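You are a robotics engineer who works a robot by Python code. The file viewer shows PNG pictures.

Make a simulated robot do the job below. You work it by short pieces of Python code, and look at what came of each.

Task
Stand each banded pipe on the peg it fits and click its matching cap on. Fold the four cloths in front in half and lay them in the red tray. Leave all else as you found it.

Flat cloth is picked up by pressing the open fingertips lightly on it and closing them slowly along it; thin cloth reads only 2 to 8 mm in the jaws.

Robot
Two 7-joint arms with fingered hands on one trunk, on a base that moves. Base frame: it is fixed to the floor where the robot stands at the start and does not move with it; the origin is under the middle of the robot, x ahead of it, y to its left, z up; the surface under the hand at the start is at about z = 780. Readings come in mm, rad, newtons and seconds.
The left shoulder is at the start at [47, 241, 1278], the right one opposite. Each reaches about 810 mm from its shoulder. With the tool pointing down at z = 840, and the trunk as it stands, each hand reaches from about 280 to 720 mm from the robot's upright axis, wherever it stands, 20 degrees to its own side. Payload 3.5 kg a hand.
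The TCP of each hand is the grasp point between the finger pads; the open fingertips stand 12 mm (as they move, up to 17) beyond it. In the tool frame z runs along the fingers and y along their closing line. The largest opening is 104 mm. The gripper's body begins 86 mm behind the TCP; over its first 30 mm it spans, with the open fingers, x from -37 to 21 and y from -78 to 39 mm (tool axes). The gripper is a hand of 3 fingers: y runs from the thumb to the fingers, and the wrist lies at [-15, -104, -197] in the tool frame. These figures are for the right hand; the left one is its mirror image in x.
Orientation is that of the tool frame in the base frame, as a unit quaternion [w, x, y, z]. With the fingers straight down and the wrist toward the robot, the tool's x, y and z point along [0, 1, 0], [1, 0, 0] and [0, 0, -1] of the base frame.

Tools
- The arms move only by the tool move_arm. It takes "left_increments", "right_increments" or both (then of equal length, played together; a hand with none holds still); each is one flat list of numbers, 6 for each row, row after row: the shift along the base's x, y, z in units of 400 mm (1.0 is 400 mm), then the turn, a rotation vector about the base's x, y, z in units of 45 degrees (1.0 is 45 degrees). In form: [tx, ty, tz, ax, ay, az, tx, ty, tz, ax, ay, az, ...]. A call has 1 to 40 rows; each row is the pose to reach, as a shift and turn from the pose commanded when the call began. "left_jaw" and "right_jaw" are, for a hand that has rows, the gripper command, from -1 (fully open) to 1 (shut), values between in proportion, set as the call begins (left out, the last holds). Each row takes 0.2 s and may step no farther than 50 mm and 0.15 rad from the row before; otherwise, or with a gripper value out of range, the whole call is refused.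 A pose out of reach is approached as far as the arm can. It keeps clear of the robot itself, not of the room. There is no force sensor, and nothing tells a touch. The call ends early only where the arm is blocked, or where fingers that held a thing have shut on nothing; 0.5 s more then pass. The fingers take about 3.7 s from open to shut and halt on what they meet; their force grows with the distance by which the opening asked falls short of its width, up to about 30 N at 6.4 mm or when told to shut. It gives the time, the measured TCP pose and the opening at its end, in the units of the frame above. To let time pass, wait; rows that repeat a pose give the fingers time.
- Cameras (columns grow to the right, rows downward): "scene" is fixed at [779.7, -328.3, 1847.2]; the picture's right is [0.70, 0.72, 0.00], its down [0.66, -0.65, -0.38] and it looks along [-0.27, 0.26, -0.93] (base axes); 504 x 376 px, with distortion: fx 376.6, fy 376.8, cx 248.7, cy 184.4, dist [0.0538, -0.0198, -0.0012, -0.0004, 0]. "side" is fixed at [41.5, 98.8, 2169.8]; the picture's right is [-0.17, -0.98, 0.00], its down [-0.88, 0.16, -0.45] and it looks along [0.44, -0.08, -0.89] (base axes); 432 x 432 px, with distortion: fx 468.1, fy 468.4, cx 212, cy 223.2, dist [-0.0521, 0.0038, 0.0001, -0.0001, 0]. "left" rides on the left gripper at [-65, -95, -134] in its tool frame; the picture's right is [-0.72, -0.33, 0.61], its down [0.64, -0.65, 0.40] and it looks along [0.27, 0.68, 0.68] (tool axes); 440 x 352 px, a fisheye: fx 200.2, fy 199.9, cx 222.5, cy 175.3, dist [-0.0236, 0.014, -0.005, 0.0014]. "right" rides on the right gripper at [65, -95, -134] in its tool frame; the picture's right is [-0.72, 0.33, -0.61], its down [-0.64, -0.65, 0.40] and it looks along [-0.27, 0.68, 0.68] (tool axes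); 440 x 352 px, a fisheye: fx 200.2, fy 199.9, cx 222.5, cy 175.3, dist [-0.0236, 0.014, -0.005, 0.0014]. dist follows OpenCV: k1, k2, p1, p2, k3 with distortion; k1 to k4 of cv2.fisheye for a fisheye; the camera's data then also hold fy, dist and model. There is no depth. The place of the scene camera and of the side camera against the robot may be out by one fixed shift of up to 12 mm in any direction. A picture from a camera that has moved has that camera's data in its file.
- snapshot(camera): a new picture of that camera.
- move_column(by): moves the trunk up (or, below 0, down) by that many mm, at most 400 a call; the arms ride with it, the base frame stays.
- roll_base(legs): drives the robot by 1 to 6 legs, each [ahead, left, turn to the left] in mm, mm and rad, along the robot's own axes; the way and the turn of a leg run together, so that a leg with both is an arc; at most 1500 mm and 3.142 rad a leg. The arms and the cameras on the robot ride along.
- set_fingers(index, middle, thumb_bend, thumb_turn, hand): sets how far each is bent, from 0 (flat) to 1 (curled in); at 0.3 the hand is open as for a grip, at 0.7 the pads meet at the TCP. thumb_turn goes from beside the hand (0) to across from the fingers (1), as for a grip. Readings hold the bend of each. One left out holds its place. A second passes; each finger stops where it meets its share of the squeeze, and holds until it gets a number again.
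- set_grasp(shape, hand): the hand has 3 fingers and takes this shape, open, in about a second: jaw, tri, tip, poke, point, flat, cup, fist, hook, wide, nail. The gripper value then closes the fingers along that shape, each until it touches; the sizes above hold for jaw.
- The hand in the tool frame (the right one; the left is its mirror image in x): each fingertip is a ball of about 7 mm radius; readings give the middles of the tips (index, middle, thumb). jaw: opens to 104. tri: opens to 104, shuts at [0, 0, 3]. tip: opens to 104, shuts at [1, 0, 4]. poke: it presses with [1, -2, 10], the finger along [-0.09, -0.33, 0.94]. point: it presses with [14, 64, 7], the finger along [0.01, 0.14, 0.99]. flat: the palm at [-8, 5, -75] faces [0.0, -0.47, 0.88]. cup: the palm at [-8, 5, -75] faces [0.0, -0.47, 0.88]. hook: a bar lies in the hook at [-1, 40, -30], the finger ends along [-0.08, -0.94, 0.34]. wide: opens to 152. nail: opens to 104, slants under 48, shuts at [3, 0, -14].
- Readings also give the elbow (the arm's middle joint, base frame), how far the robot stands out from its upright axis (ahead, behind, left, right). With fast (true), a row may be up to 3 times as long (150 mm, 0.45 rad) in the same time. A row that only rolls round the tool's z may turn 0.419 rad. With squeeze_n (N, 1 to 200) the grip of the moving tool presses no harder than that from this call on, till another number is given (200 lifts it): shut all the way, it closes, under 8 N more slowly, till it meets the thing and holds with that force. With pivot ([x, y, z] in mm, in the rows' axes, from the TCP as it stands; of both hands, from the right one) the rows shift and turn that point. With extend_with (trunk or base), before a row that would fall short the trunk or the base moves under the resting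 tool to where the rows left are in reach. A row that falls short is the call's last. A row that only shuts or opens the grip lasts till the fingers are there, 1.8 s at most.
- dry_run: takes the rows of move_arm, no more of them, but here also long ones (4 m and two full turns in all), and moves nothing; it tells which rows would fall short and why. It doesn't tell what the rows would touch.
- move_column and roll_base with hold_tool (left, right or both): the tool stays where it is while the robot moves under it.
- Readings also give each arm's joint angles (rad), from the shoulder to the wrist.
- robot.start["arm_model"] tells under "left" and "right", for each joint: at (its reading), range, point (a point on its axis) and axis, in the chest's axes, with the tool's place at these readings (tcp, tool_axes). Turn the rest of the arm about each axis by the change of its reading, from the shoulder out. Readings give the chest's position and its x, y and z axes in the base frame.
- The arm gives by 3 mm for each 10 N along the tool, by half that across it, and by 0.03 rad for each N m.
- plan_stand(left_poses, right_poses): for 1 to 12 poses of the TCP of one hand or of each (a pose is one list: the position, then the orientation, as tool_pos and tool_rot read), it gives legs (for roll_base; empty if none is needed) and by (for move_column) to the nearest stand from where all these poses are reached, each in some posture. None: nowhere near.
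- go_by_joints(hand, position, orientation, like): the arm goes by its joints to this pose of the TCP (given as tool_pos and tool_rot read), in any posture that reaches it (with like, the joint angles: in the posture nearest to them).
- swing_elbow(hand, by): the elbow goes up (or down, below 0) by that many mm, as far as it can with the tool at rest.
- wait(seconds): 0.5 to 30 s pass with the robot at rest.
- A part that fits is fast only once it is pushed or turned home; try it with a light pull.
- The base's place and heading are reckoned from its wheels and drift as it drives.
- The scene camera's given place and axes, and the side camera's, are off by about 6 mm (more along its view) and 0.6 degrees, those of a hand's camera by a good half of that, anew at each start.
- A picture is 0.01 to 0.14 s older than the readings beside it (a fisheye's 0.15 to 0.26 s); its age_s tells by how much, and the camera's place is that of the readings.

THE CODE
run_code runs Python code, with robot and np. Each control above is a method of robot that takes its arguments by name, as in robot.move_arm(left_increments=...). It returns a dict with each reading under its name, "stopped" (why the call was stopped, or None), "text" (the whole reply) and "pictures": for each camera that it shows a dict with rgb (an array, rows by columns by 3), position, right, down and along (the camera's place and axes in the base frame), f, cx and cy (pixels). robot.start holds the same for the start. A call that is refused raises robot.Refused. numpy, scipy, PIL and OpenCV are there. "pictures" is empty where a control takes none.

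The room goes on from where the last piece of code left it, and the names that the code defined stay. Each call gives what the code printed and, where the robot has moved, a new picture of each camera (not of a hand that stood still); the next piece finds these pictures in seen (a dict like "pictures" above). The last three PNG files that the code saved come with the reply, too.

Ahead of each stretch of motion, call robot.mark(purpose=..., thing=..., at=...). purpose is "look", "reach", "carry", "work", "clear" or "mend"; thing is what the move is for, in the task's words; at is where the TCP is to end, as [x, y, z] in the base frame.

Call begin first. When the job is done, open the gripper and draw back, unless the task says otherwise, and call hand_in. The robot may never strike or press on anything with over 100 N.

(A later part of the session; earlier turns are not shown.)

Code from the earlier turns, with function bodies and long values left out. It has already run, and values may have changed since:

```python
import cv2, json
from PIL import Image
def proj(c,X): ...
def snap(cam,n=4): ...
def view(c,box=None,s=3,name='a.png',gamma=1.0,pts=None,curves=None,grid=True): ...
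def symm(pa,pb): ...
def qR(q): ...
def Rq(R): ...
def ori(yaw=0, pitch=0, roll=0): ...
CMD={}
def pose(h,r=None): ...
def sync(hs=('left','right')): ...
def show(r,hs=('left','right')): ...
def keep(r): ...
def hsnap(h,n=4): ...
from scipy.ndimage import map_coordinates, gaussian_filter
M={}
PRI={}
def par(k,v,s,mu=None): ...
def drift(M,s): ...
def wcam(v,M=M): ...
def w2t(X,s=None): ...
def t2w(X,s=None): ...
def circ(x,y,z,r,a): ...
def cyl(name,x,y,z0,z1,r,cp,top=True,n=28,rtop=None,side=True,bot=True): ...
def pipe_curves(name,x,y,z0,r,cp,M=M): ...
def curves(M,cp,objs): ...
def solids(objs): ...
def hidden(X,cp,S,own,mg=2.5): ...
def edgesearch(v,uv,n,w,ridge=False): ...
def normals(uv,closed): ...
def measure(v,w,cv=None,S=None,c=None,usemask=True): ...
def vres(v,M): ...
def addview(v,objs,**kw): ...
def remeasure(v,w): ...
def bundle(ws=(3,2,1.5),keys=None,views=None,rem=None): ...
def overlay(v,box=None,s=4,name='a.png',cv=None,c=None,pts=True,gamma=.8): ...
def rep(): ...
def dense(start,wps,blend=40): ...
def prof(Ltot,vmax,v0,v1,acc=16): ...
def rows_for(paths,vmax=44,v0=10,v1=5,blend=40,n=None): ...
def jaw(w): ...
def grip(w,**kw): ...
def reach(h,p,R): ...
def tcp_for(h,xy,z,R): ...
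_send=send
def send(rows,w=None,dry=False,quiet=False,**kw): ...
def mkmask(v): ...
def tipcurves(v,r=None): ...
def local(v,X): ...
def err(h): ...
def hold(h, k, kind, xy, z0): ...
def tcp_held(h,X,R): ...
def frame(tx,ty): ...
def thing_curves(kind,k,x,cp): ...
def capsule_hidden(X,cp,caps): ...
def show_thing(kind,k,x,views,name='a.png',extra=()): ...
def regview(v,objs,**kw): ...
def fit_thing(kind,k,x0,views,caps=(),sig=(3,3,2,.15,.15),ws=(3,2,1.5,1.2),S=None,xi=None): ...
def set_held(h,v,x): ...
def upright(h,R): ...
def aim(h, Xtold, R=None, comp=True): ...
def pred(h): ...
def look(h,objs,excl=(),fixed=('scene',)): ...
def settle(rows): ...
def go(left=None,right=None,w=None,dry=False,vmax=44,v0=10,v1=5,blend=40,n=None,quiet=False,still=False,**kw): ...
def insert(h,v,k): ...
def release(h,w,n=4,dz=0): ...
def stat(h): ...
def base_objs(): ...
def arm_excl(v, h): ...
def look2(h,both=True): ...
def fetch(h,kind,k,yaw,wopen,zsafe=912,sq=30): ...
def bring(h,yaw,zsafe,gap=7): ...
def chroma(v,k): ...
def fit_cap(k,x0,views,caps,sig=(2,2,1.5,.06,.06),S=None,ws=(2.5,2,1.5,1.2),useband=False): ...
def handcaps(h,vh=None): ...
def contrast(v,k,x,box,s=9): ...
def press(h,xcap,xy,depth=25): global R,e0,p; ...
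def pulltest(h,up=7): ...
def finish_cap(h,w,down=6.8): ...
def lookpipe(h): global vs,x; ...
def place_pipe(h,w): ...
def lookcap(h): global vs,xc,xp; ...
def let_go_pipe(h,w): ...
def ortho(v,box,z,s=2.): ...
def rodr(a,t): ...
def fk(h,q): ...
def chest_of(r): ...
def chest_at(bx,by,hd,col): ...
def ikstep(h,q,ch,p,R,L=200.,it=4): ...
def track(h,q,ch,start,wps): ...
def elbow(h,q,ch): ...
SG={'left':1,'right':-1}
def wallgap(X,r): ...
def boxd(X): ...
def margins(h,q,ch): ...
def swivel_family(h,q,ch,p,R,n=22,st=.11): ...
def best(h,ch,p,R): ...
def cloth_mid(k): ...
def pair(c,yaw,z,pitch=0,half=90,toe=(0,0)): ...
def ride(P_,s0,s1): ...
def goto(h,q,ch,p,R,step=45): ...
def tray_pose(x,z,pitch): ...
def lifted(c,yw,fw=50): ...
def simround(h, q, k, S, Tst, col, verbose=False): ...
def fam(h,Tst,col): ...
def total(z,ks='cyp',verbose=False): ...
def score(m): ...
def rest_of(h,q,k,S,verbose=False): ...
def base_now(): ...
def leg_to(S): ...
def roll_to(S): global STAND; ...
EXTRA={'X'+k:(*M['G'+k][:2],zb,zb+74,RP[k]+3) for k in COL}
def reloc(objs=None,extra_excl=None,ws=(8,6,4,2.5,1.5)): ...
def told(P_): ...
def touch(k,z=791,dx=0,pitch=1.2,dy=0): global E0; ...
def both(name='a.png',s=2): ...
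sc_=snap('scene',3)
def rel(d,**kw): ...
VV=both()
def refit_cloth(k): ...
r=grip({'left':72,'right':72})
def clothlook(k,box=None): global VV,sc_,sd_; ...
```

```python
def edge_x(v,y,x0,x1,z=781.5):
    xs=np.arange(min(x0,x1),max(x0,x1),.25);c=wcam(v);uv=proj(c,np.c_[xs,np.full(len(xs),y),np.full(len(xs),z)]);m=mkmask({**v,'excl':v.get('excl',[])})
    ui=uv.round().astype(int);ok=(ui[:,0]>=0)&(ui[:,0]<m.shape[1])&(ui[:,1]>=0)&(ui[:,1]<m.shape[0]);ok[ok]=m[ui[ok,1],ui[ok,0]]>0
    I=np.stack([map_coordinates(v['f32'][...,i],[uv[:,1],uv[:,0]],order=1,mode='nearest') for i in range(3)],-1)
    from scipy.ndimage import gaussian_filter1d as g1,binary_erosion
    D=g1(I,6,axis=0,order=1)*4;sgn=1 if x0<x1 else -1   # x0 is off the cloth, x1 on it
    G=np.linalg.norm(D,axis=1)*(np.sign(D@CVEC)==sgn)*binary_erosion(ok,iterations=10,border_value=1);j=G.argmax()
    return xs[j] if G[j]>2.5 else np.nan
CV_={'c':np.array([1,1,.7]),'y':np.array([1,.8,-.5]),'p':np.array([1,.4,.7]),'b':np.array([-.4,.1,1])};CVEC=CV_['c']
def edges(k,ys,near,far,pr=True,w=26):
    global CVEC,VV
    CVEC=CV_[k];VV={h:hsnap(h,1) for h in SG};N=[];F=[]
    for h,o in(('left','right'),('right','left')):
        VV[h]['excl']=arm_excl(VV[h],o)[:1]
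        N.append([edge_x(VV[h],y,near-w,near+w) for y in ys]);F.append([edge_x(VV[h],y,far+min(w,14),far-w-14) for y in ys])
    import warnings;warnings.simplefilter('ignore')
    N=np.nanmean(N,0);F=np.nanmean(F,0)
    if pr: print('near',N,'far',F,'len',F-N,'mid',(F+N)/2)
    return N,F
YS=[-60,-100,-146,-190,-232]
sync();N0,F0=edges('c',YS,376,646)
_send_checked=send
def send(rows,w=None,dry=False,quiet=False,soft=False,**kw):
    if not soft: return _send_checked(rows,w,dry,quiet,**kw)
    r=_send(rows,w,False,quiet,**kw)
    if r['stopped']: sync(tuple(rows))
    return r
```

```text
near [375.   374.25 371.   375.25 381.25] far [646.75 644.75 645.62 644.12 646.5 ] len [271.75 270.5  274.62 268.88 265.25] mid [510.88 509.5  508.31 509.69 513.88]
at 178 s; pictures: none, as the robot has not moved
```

```python
cm=np.array([515.,-146.]);ywc=1.3
r=rel([0,0,8],vmax=6,v0=5,v1=4,quiet=True)
def place_pair(cm,yw,z,pitch,via=None,w=None,vmax=10,v1=1.5,half=90,**kw):
    T_={h:told(P_) for h,P_ in pair(cm,yw,z,pitch,half).items()};paths={}
    for h in SG:
        p=T_[h][0]-EE[h];paths[h]=([(p+[0,0,via],T_[h][1])] if via else [])+[(p,T_[h][1])]
    return go(**paths,w=w,vmax=vmax,v0=min(vmax,6),v1=v1,blend=4,**kw)
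EE={h:err(h) for h in SG};print(EE)
r=place_pair(cm,ywc,794.5,.3,via=8,w={'left':94,'right':94},vmax=7)
r=keep(robot.wait(seconds=.5));show(r);N0,F0=edges('c',YS,376,646)
Image.fromarray(np.hstack([view(VV['left'],(300,20,440,160),6,None,.9),view(VV['right'],(5,20,145,160),6,None,.9)])).save('b.png')
```

```text
{'left': array([0.2, 0.2, 0. ]), 'right': array([-0.4, -0.1, -0.3])}
left [514.9 -58.5 795.1] ypr [ 1.13  0.49 -0.  ] w 95.0 elb [275.0, 200.0, 1010.0] q [ 0.81  0.35 -1.24  1.63  0.15 -1.33  1.24] tips [[-5.7, 54.4, 3.5], [11.3, 54.3, 3.6], [0.4, -55.0, 3.2]]
right [ 519.4 -238.2  795.5] ypr [ 1.46  0.32 -0.  ] w 94.7 elb [187.0, -413.0, 951.0] q [ 0.4   0.24 -0.61  1.71 -0.   -1.28  0.63] tips [[5.7, 54.0, 4.3], [-11.9, 54.3, 4.2], [0.3, -55.0, 3.1]]
t 179.8 base [21.8, -117.9, -0.004] chest [58.7, -117.1, 1230.5] out [580.0, 240.0, 390.0, 360.0]
  err left [ 0.21 -0.11  0.6 ] [-0.   -0.19 -0.08]
  err right [ 0.29 -0.15  0.7 ] [-0.   -0.02  0.24]
left [514.7 -58.6 795.1] ypr [ 1.13  0.49 -0.  ] w 95.0 elb [275.0, 200.0, 1010.0] q [ 0.81  0.35 -1.24  1.63  0.15 -1.34  1.24] tips [[-5.7, 54.4, 3.5], [11.3, 54.3, 3.6], [0.4, -55.0, 3.2]]
right [ 519.3 -238.1  795.5] ypr [ 1.46  0.32 -0.  ] w 94.7 elb [187.0, -413.0, 951.0] q [ 0.4   0.24 -0.61  1.71 -0.   -1.28  0.63] tips [[5.7, 54.0, 4.3], [-11.9, 54.3, 4.2], [0.3, -55.0, 3.1]]
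t 180.3 base [21.8, -117.9, -0.004] chest [58.7, -117.0, 1230.5] out [580.0, 240.0, 380.0, 360.0]
near [   nan 373.75 395.   394.   394.  ] far [645.   643.25 644.12 642.62 647.88] len [   nan 269.5  249.12 248.62 253.88] mid [   nan 508.5  519.56 518.31 520.94]
at 180 s; pictures: scene, right, left, side, b.png
```

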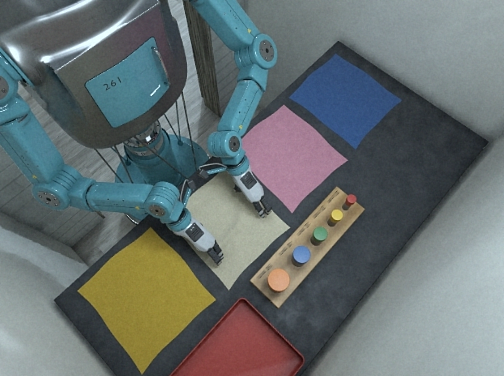

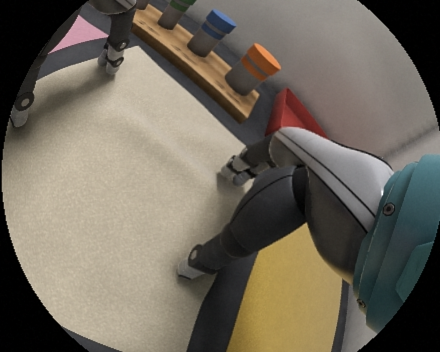

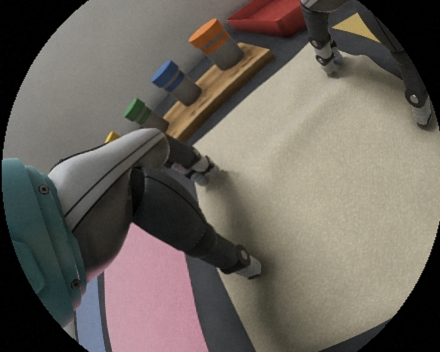

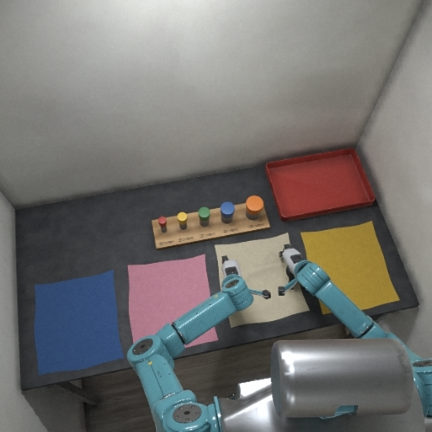

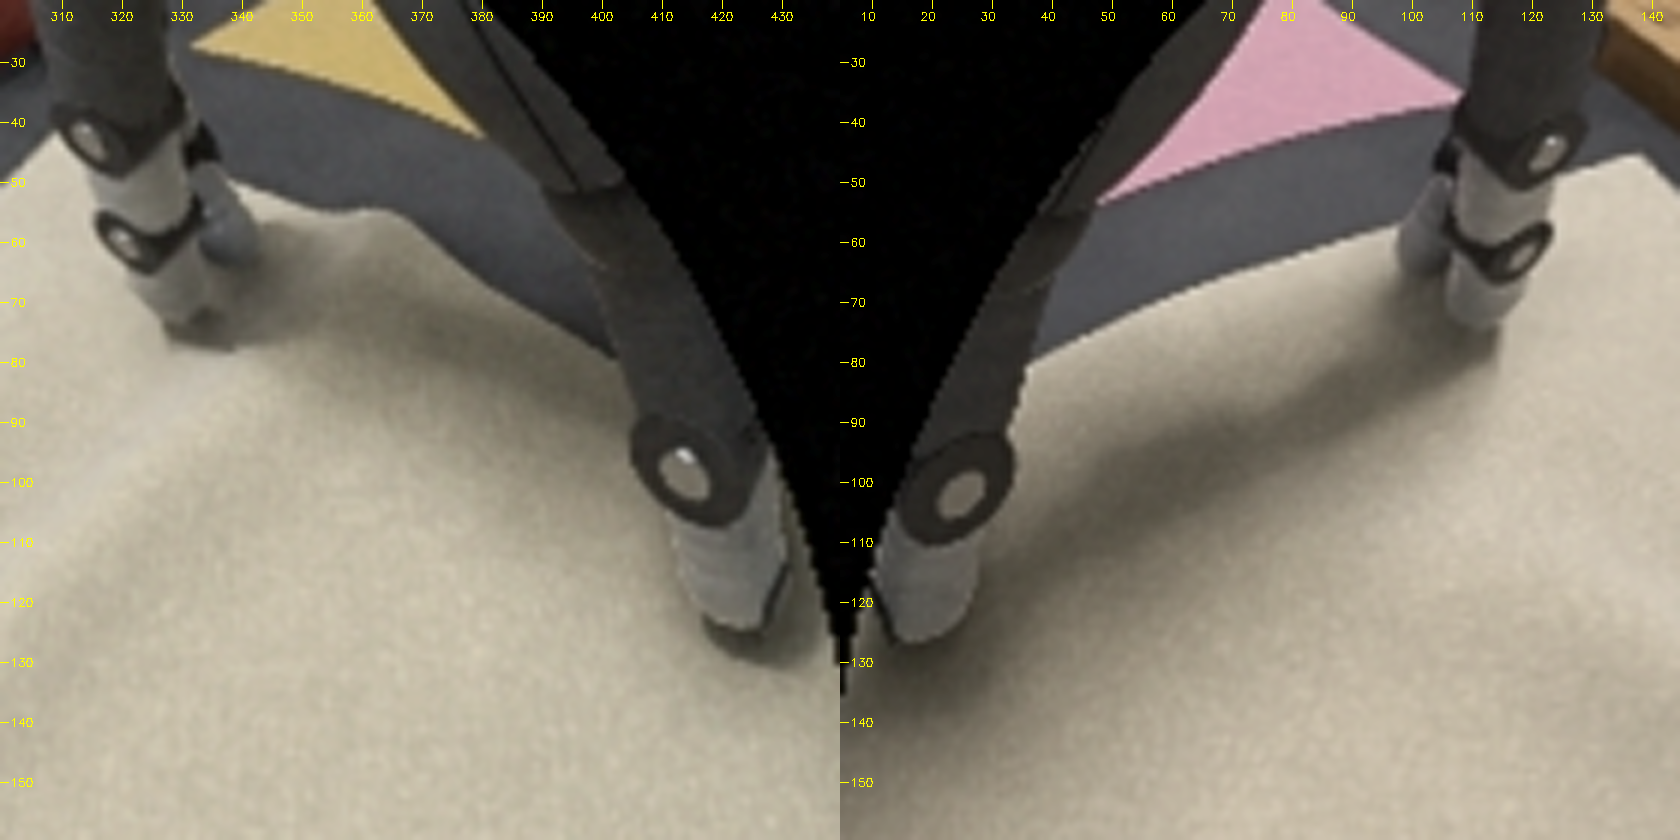

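```python
def edges(k,ys,near,far,pr=True,w=26):
    global CVEC,VV,FX
    CVEC=CV_[k];VV={h:hsnap(h,1) for h in SG};N=[];F=[];FX={}
    for h,o in(('left','right'),('right','left')):
        VV[h]['excl']=arm_excl(VV[h],o)[:1];F.append([edge_x(VV[h],y,far+14,far-w-14) for y in ys])
    for cn in('side',):
        s=snap(cn,2);s.update(cam=cn,stand=0);FX[cn]=s;N.append([edge_x(s,y,near-14,near+w) for y in ys])
    N=np.nanmean(N,0);F=np.nanmean(F,0)
    if pr: print('near',N,'far',F,'len',F-N,'mid',(F+N)/2)
    return N,F
def tipsview(name='b.png'):
    Image.fromarray(np.hstack([view(VV['left'],(280,10,440,170),5,None,1.1),view(VV['right'],(5,10,165,170),5,None,1.1)])).save(name)
N0,F0=edges('c',YS,376,646)
EE={h:err(h) for h in SG}
r=place_pair(cm,ywc,792.8,.3,vmax=2,v1=1)
N0,F0=edges('c',YS,376,646)
r=send({h:np.zeros((3,6)) for h in SG},{'left':78,'right':78},soft=True)
r=keep(robot.wait(seconds=.5));show(r)
N1,F1=edges('c',YS,376,646);print(N1-N0,F1-F0);tipsview()
```

```text
near [375.5  374.25 370.75 374.5  381.  ] far [645.12 643.25 644.25 642.75 647.88] len [269.62 269.   273.5  268.25 266.88] mid [510.31 508.75 507.5  508.62 514.44]
left [514.7 -58.7 792.7] ypr [ 1.13  0.49 -0.  ] w 95.0 elb [274.0, 199.0, 1009.0] q [ 0.8   0.35 -1.24  1.63  0.15 -1.33  1.24] tips [[-5.7, 54.4, 3.5], [11.3, 54.3, 3.6], [0.4, -55.0, 3.2]]
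right [ 518.7 -238.6  792.1] ypr [ 1.46  0.24 -0.08] w 94.7 elb [186.0, -413.0, 951.0] q [ 0.4   0.24 -0.61  1.71 -0.01 -1.27  0.63] tips [[5.7, 54.0, 4.3], [-11.9, 54.3, 4.2], [0.3, -55.0, 3.1]]
t 181.1 base [21.8, -117.9, -0.004] chest [58.6, -117.1, 1230.6] out [580.0, 240.0, 380.0, 360.0]
  err left [-0.18 -0.72  0.5 ] [-0.   -0.19 -0.08]
  err right [ 0.18 -0.5   0.  ] [-0.09  0.06  0.24]
near [375.25 374.25 370.75 374.5  381.  ] far [645.25 643.38 644.12 642.5  647.12] len [270.   269.12 273.38 268.   266.12] mid [510.25 508.81 507.44 508.5  514.06]
!! ['stopped in row 3 (right hand): the held thing left the tool; the commanded pose is now the measured one'] stopped in row 3 (right hand): the held thing left the tool; the commanded pose is now the measured one
STOPPED stopped in row 3 (right hand): the held thing left the tool; the commanded pose is now the measured one
left [514.8 -58.5 792.7] ypr [ 1.13  0.49 -0.  ] w 79.6 elb [274.0, 199.0, 1009.0] q [ 0.8   0.35 -1.24  1.63  0.15 -1.33  1.24] tips [[-5.9, 45.9, 3.4], [11.0, 45.8, 3.8], [0.2, -47.6, 2.5]]
right [ 519.  -238.3  792.5] ypr [ 1.46  0.32 -0.  ] w 39.4 elb [186.0, -413.0, 951.0] q [ 0.4   0.24 -0.61  1.71 -0.01 -1.27  0.63] tips [[5.6, 28.0, 4.7], [-10.8, 30.8, 3.4], [-0.5, -26.9, 2.6]]
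t 183.2 base [21.8, -117.9, -0.004] chest [58.7, -117.0, 1230.6] out [570.0, 240.0, 380.0, 360.0]
  err left [-0.08 -0.52  0.5 ] [-0.   -0.19 -0.08]
  err right [ 0.48 -0.2   0.4 ] [-0.   -0.02  0.24]
left [514.8 -58.6 792.7] ypr [ 1.13  0.49 -0.  ] w 79.6 elb [274.0, 199.0, 1009.0] q [ 0.8   0.35 -1.24  1.63  0.15 -1.33  1.24] tips [[-5.9, 45.9, 3.4], [11.0, 45.8, 3.8], [0.2, -47.6, 2.5]]
right [ 518.9 -238.3  792.5] ypr [ 1.46  0.16 -0.  ] w 78.5 elb [186.0, -413.0, 951.0] q [ 0.4   0.24 -0.61  1.71 -0.01 -1.27  0.63] tips [[5.6, 45.7, 4.5], [-11.5, 45.6, 4.1], [0.7, -48.6, 4.4]]
t 184.0 base [21.8, -117.9, -0.004] chest [58.7, -117.1, 1230.5] out [570.0, 240.0, 380.0, 360.0]
near [375.75 377.75 378.25 384.   393.25] far [646.   637.75 633.38 627.      nan] len [270.25 260.   255.12 243.      nan] mid [510.88 507.75 505.81 505.5     nan]
[ 0.5   3.5   7.5   9.5  12.25] [  0.75  -5.62 -10.75 -15.5     nan]
at 184 s; pictures: scene, right, left, side, b.png
```

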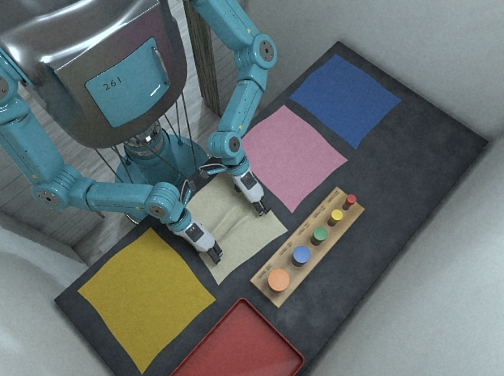

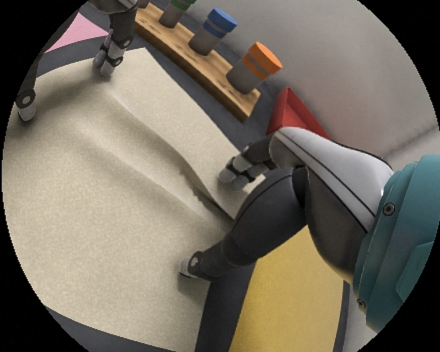

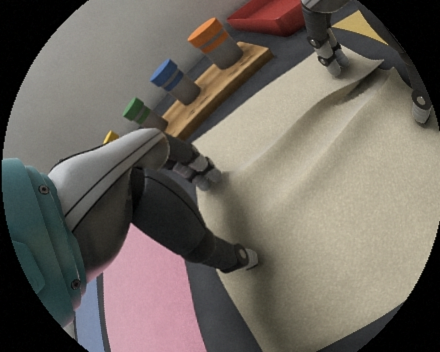

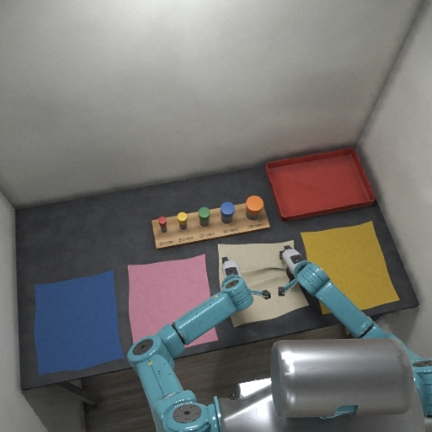

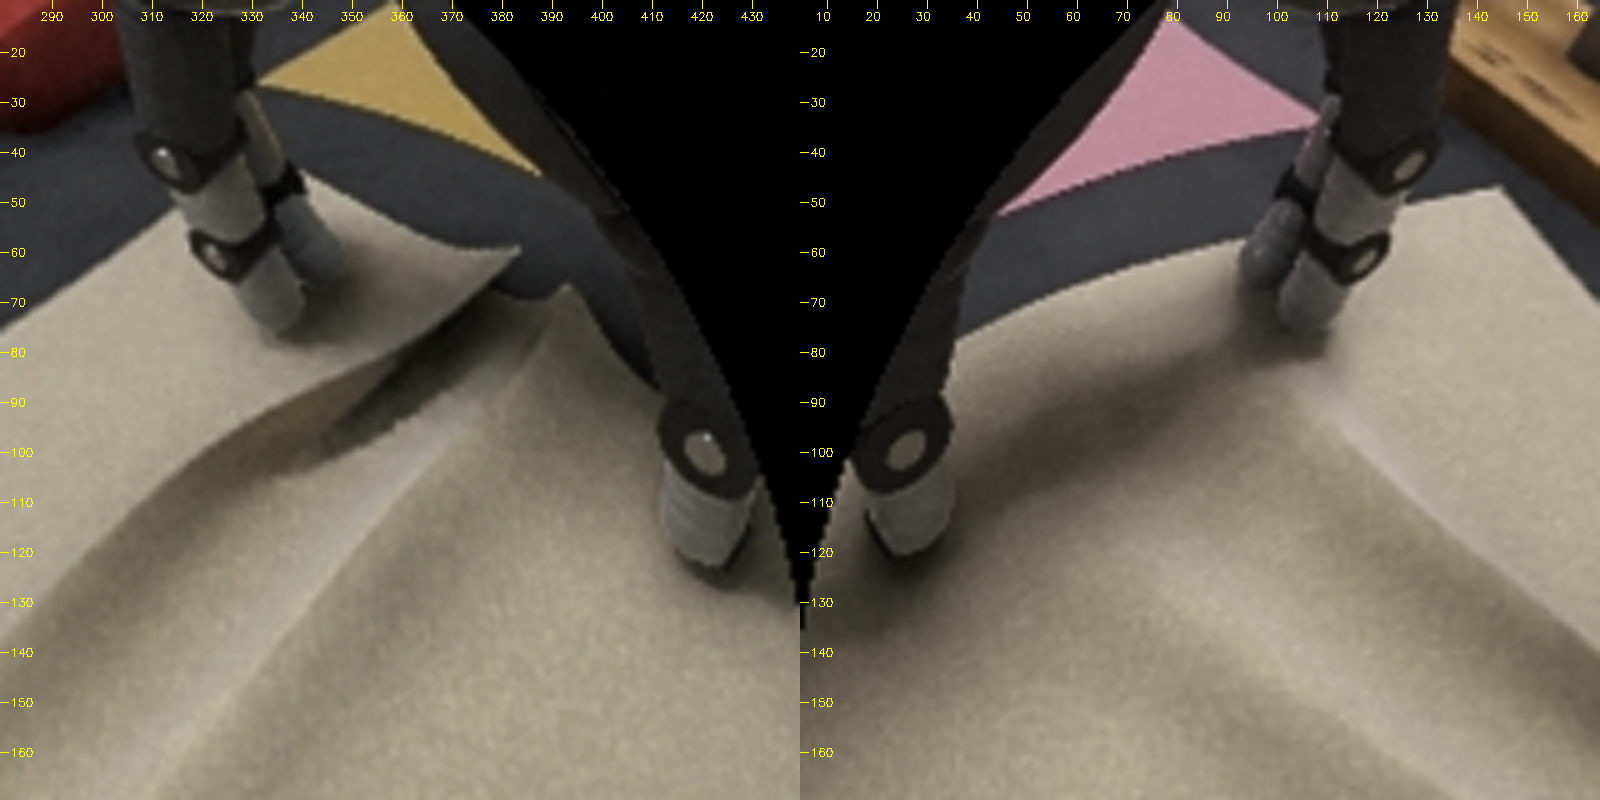

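```python
sc_=snap('scene',4);sc_.update(cam='scene',stand=0);sd_=snap('side',4);sd_.update(cam='side',stand=0)
Image.fromarray(np.hstack([ortho(v,(360,680,-300,0),790,2.6) for v in(sc_,sd_)])).save('a.png')
VV={h:hsnap(h,4) for h in SG}
Image.fromarray(np.hstack([ortho(VV[h],(440,620,-300,-40),790,3.2) for h in SG])).save('b.png')
view(VV['left'],(330,30,430,120),14,'c.png',1)
```

```text
at 184 s; pictures: a.png, b.png, c.png
```

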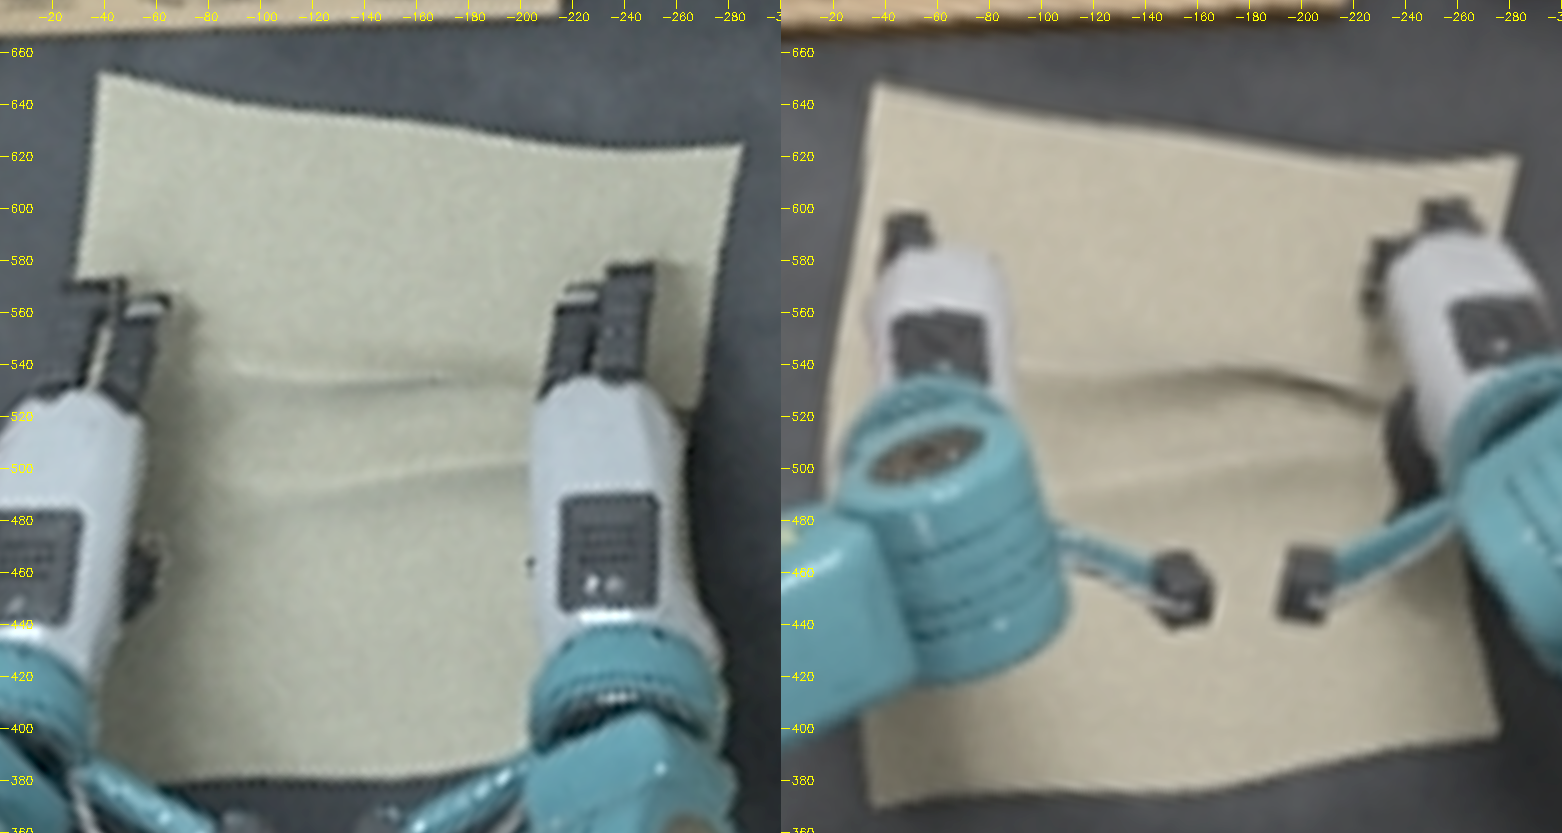

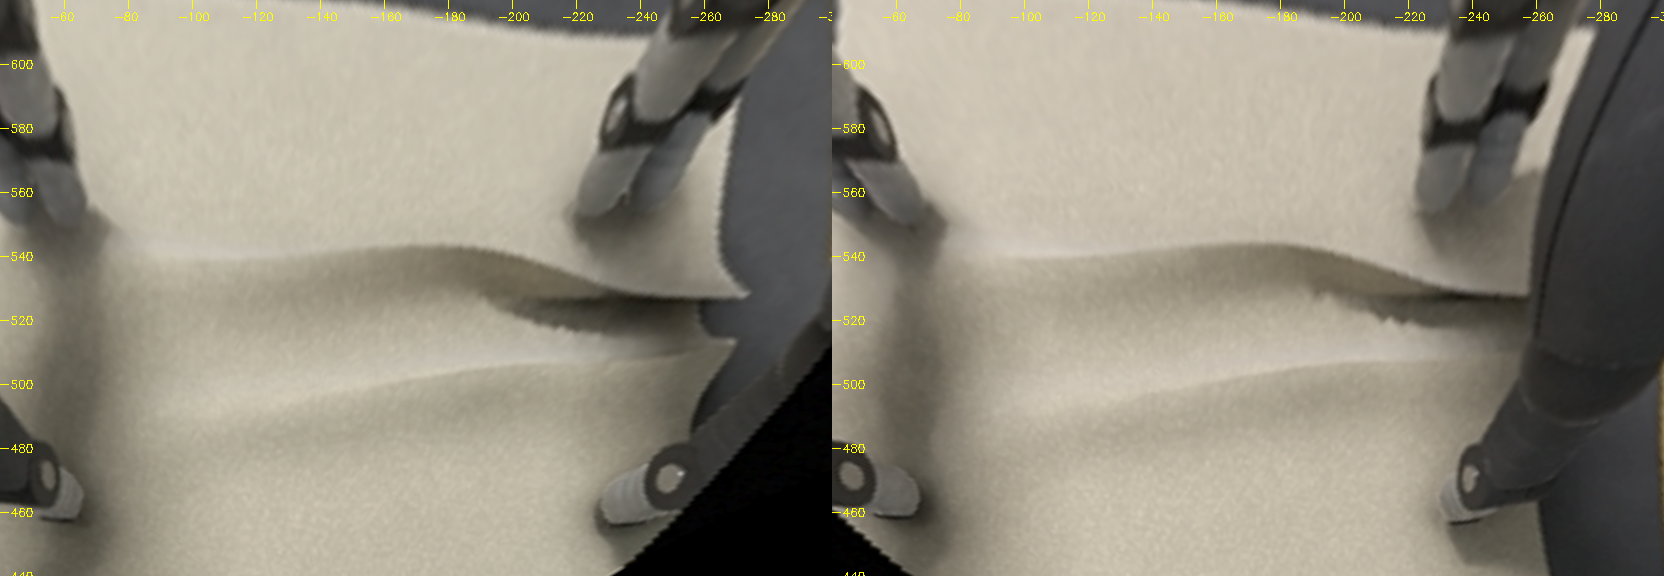

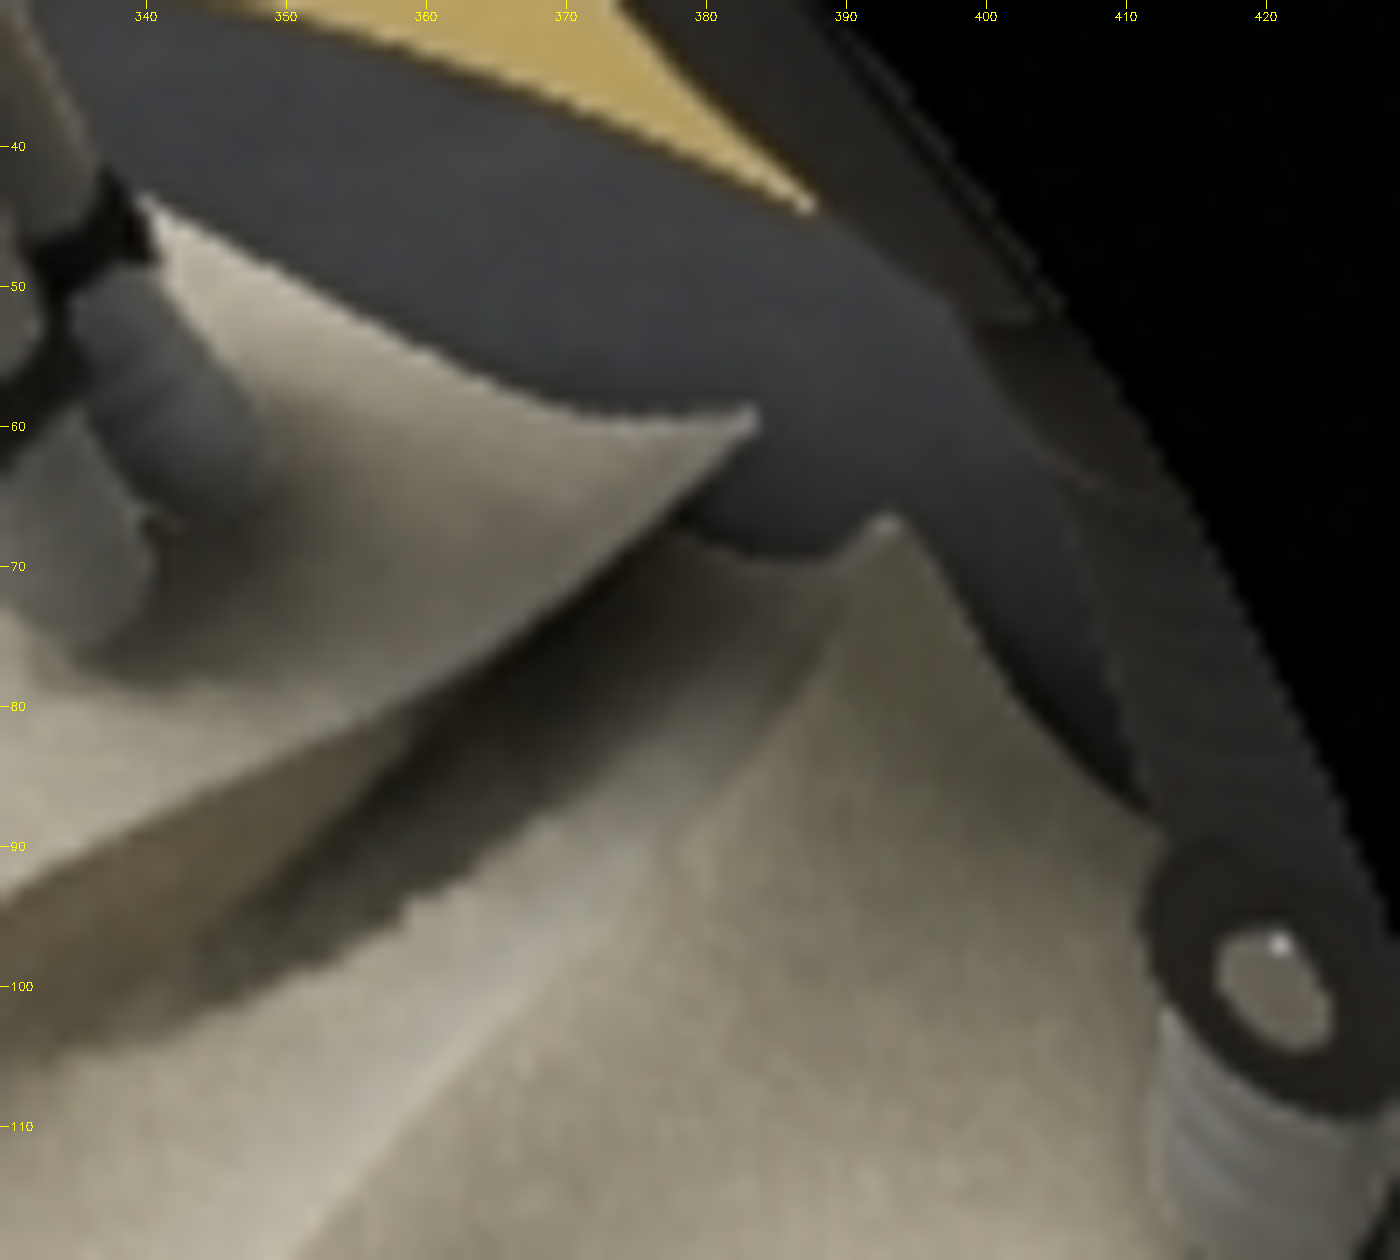

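```python
sync();EE={h:np.zeros(3) for h in SG}
def thumb_pose(h,xy,z,yaw,pitch,ty=-48):
    R=ori(yaw,pitch);return (w2t([*xy,z])-R.apply([0,ty,3]),R)
th={h:t2w(pose(h)[0]+pose(h)[1].apply([0,-48,3])) for h in SG};print(th)
robot.mark(purpose='mend',thing='cream cloth',at=thumb_pose('right',th['right'][:2]+[-48,6],788,1.3,12)[0].tolist())
r=go(**{h:[thumb_pose(h,th[h][:2],792,1.3,6),thumb_pose(h,th[h][:2],791,1.3,12),thumb_pose(h,th[h][:2],787.6,1.3,12)] for h in SG},vmax=16,v0=8,v1=1.5,blend=3,still=True)
```

```text
{'left': array([464.91, -57.45, 789.29]), 'right': array([ 469.26, -237.42,  789.36])}
left [513.6 -58.5 801.6] ypr [ 1.32 12.02 -0.14] w 79.4 elb [257.0, 209.0, 998.0] q [ 0.74  0.38 -1.29  1.72 -0.13 -1.31  1.36] tips [[-5.9, 45.9, 3.4], [11.0, 45.8, 3.8], [0.2, -47.6, 2.5]]
right [ 517.3 -238.1  801.8] ypr [ 1.38 11.85  0.02] w 77.2 elb [152.0, -423.0, 942.0] q [ 0.28  0.27 -0.63  1.81 -0.2  -1.1   0.72] tips [[5.6, 45.7, 4.5], [-11.5, 45.6, 4.1], [-0.3, -47.2, 3.3]]
t 185.5 base [21.8, -117.9, -0.004] chest [58.3, -117.0, 1230.6] out [560.0, 240.0, 390.0, 370.0]
  err left [ 0.45 -0.    1.09] [-0.14 -0.02 -0.01]
  err right [0.06 0.37 1.29] [0.02 0.15 0.09]
at 185 s; pictures: scene, right, left, side
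```

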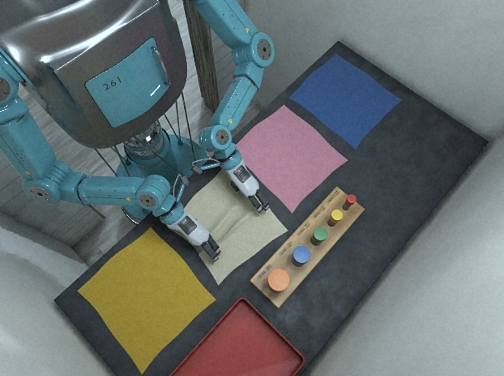

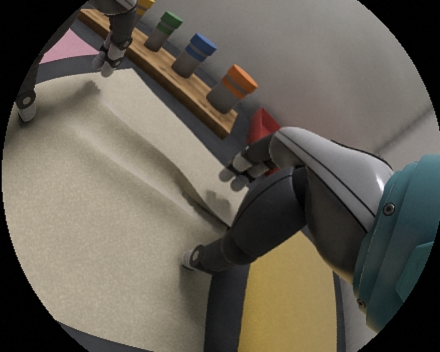

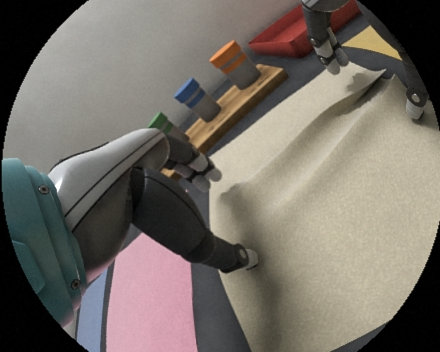

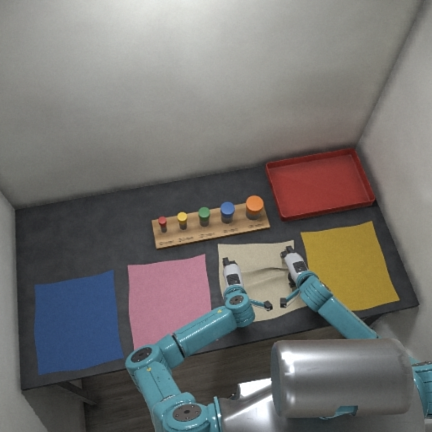

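```python
import inspect
from PIL import Image
ims=[]
for cam in ['scene','side','left','right']:
    r=robot.snapshot(camera=cam)
    p=r['pictures'][cam]
    im=Image.fromarray(p['rgb']); im=im.resize((im.width*2,im.height*2),Image.LANCZOS)
    ims.append(im)
W=Image.new('RGB',(ims[0].width+ims[1].width,864)); W.paste(ims[0],(0,0)); W.paste(ims[1],(ims[0].width,0)); W.save('a.png')
W=Image.new('RGB',(ims[2].width*2,ims[2].height)); W.paste(ims[2],(0,0)); W.paste(ims[3],(ims[2].width,0)); W.save('b.png')
print(r['text'][:3000])
```

```text
taken
at 185 s; pictures: a.png, b.png
```

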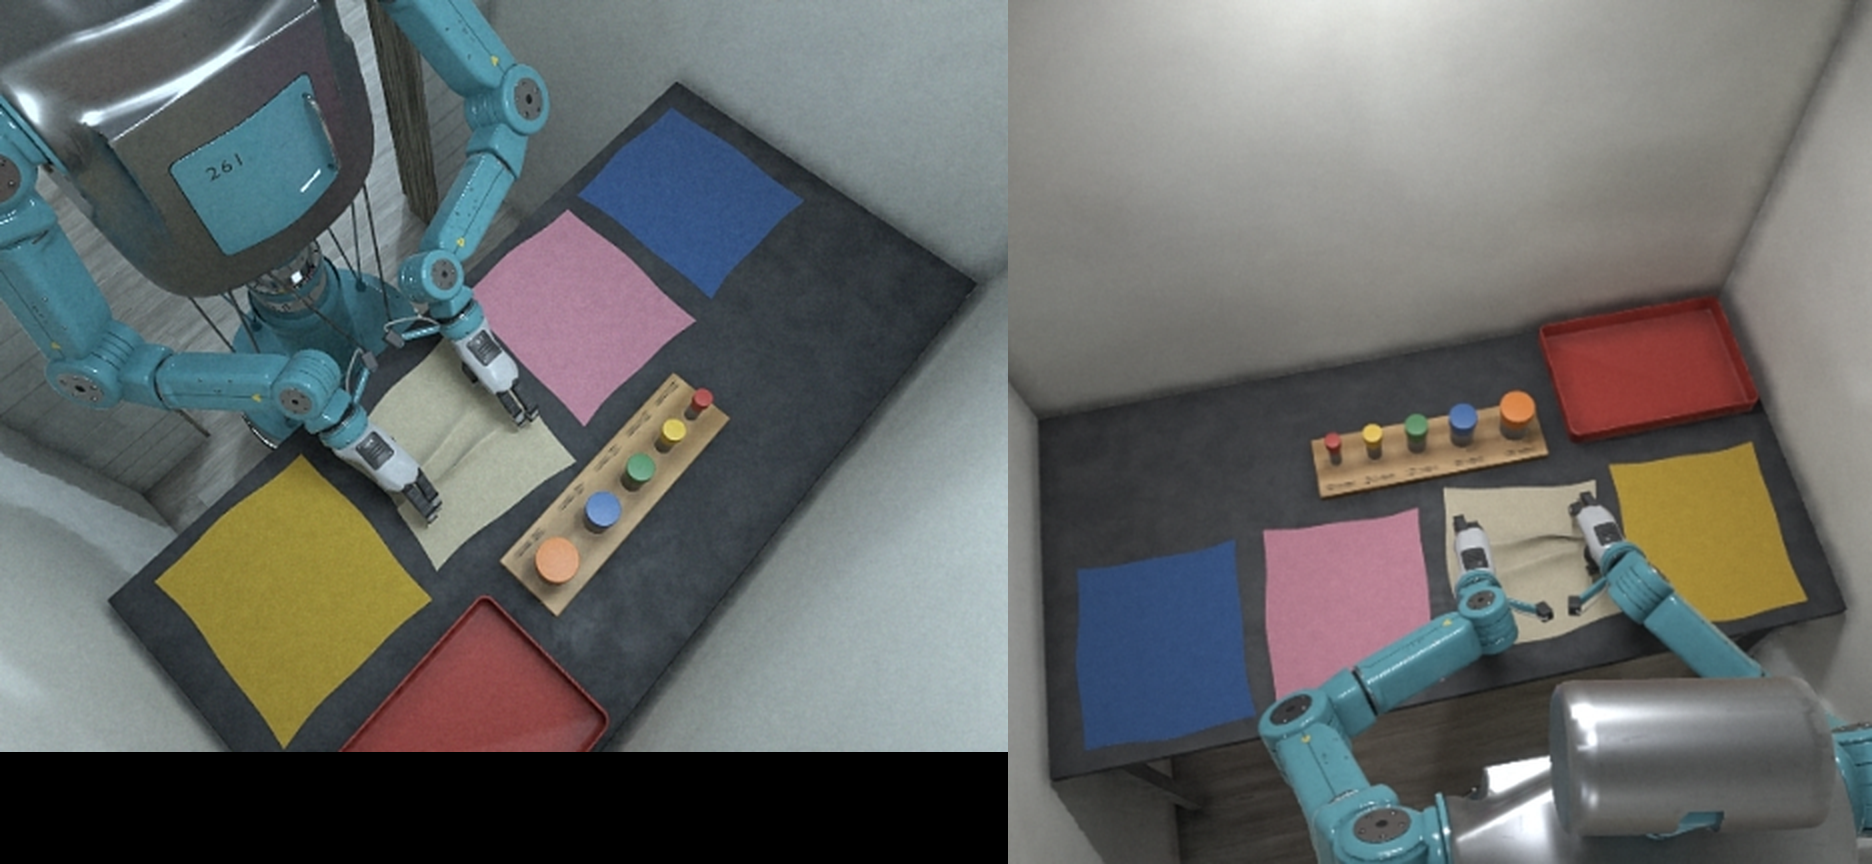

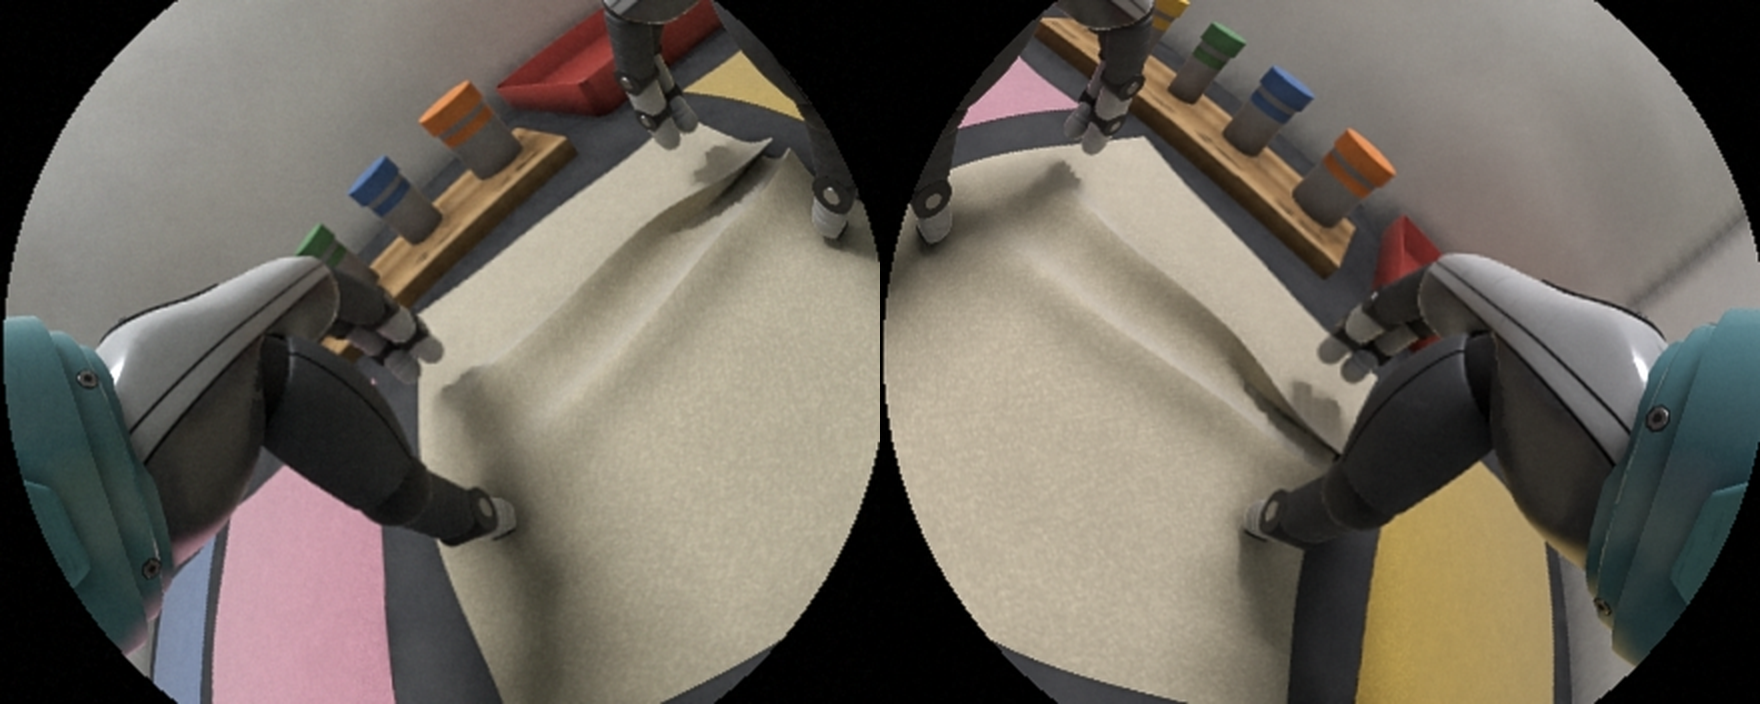

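```python
D={'left':np.array([-14,1.5]),'right':np.array([-50,6.])}
tg={h:(CMD[h][0]+np.r_[D[h],0],CMD[h][1]) for h in SG}
robot.mark(purpose='mend',thing='cream cloth',at=[float(x) for x in tg['right'][0]])
r=go(left=[tg['left']],right=[tg['right']],vmax=10,v0=4,v1=3,blend=4,still=True)
V=both()
YS=[-60,-100,-146,-190,-232]
N,F=edges('c',YS,352,632,w=26)
```

```text
left [499.9 -57.1 801.5] ypr [ 1.33 11.93 -0.22] w 78.8 elb [250.1, 213.0, 995.0] q [ 0.71  0.39 -1.29  1.77 -0.14 -1.34  1.37] tips [[-5.9, 45.9, 3.4], [11.0, 45.8, 3.8], [-0.3, -46.6, 3.0]]
right [ 467.8 -232.5  801.6] ypr [ 1.55 11.85  0.  ] w 76.9 elb [112.0, -428.0, 936.0] q [ 0.15  0.29 -0.65  1.96 -0.29 -1.15  0.75] tips [[5.6, 45.7, 4.5], [-11.5, 45.6, 4.1], [-0.3, -47.2, 3.3]]
t 187.0 base [21.8, -117.9, -0.004] chest [58.7, -117.1, 1230.6] out [540.0, 240.0, 400.0, 380.0]
  err left [ 0.75 -0.1   0.99] [-0.22  0.06 -0.02]
  err right [ 0.56 -0.03  1.09] [-0.    0.15  0.25]
near [353.25 358.5  351.   361.75 353.75] far [640.12 634.12 631.38 626.5  623.25] len [286.88 275.62 280.38 264.75 269.5 ] mid [496.69 496.31 491.19 494.12 488.5 ]
at 187 s; pictures: scene, right, left, side, a.png
```

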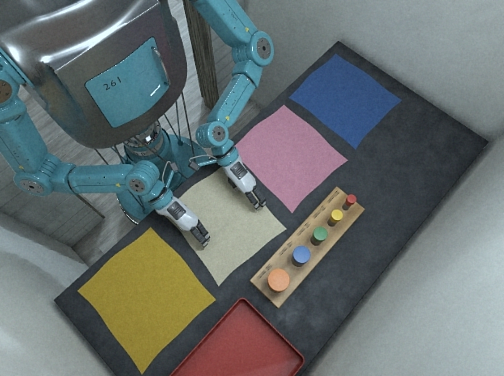

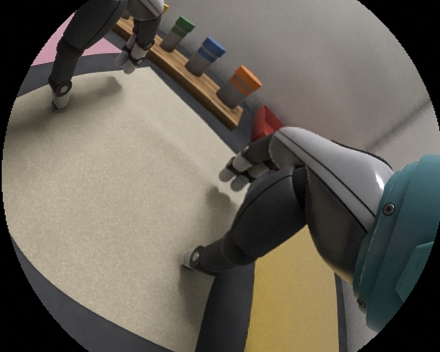

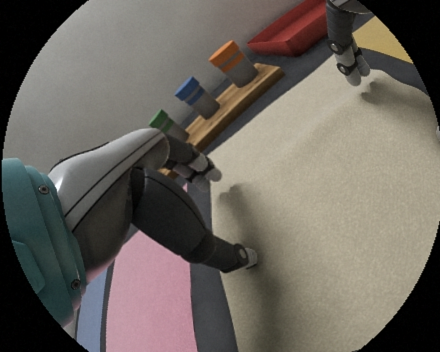

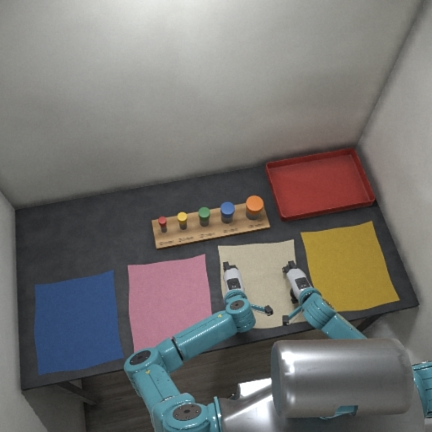

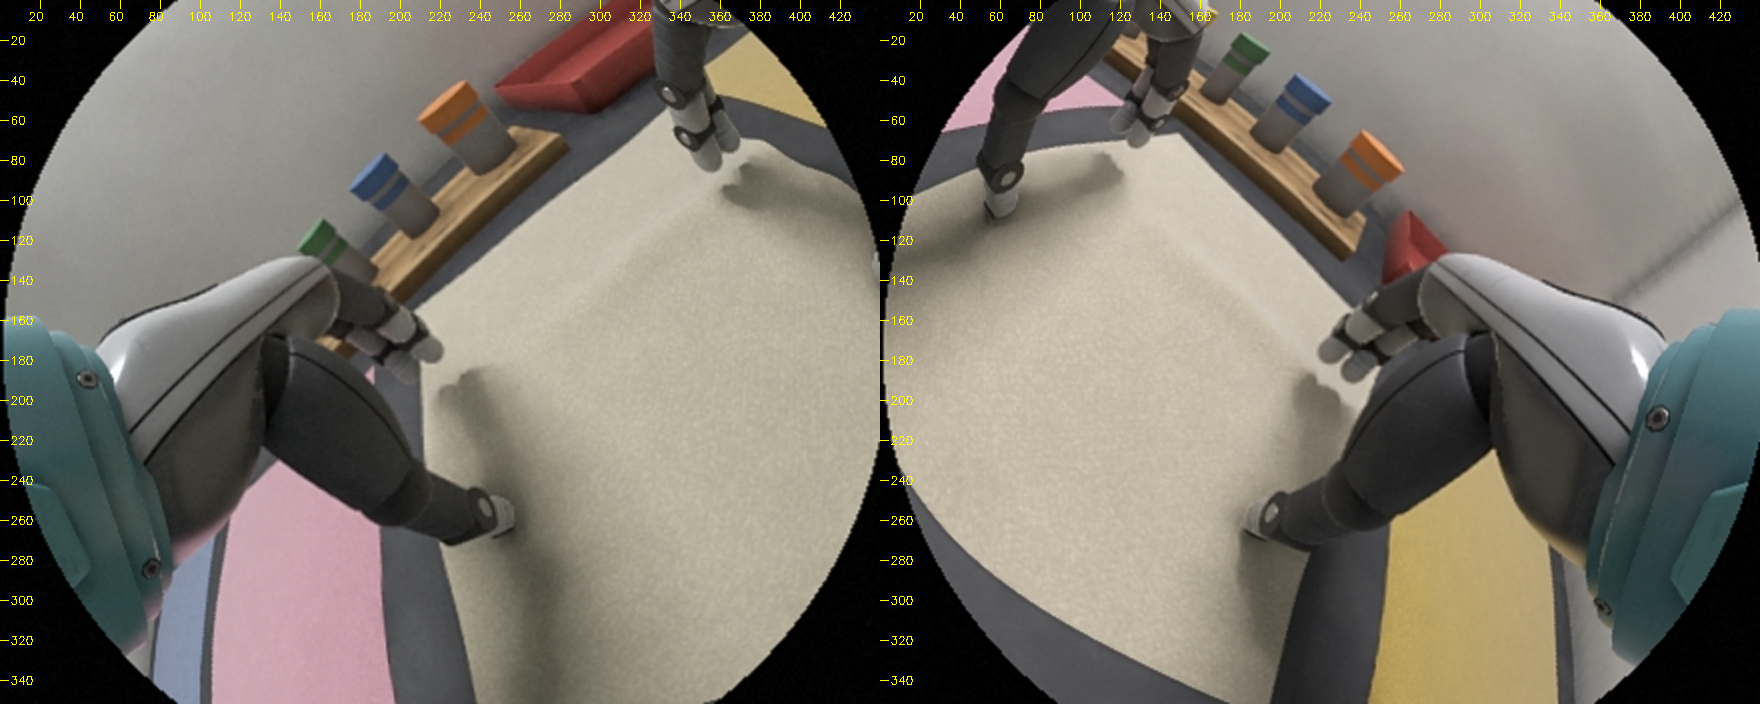

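```python
sc_=snap('scene',4);sc_.update(cam='scene',stand=0);sd_=snap('side',4);sd_.update(cam='side',stand=0)
VV={h:hsnap(h,2) for h in SG}
box=(320,680,-310,20)
ims=[ortho(v,box,781.5,2.0) for v in (sc_,sd_)]
Image.fromarray(np.hstack(ims)).save('a.png')
ims=[ortho(v,box,781.5,2.0) for v in (VV['left'],VV['right'])]
Image.fromarray(np.hstack(ims)).save('b.png')
```

```text
at 187 s; pictures: a.png, b.png
```

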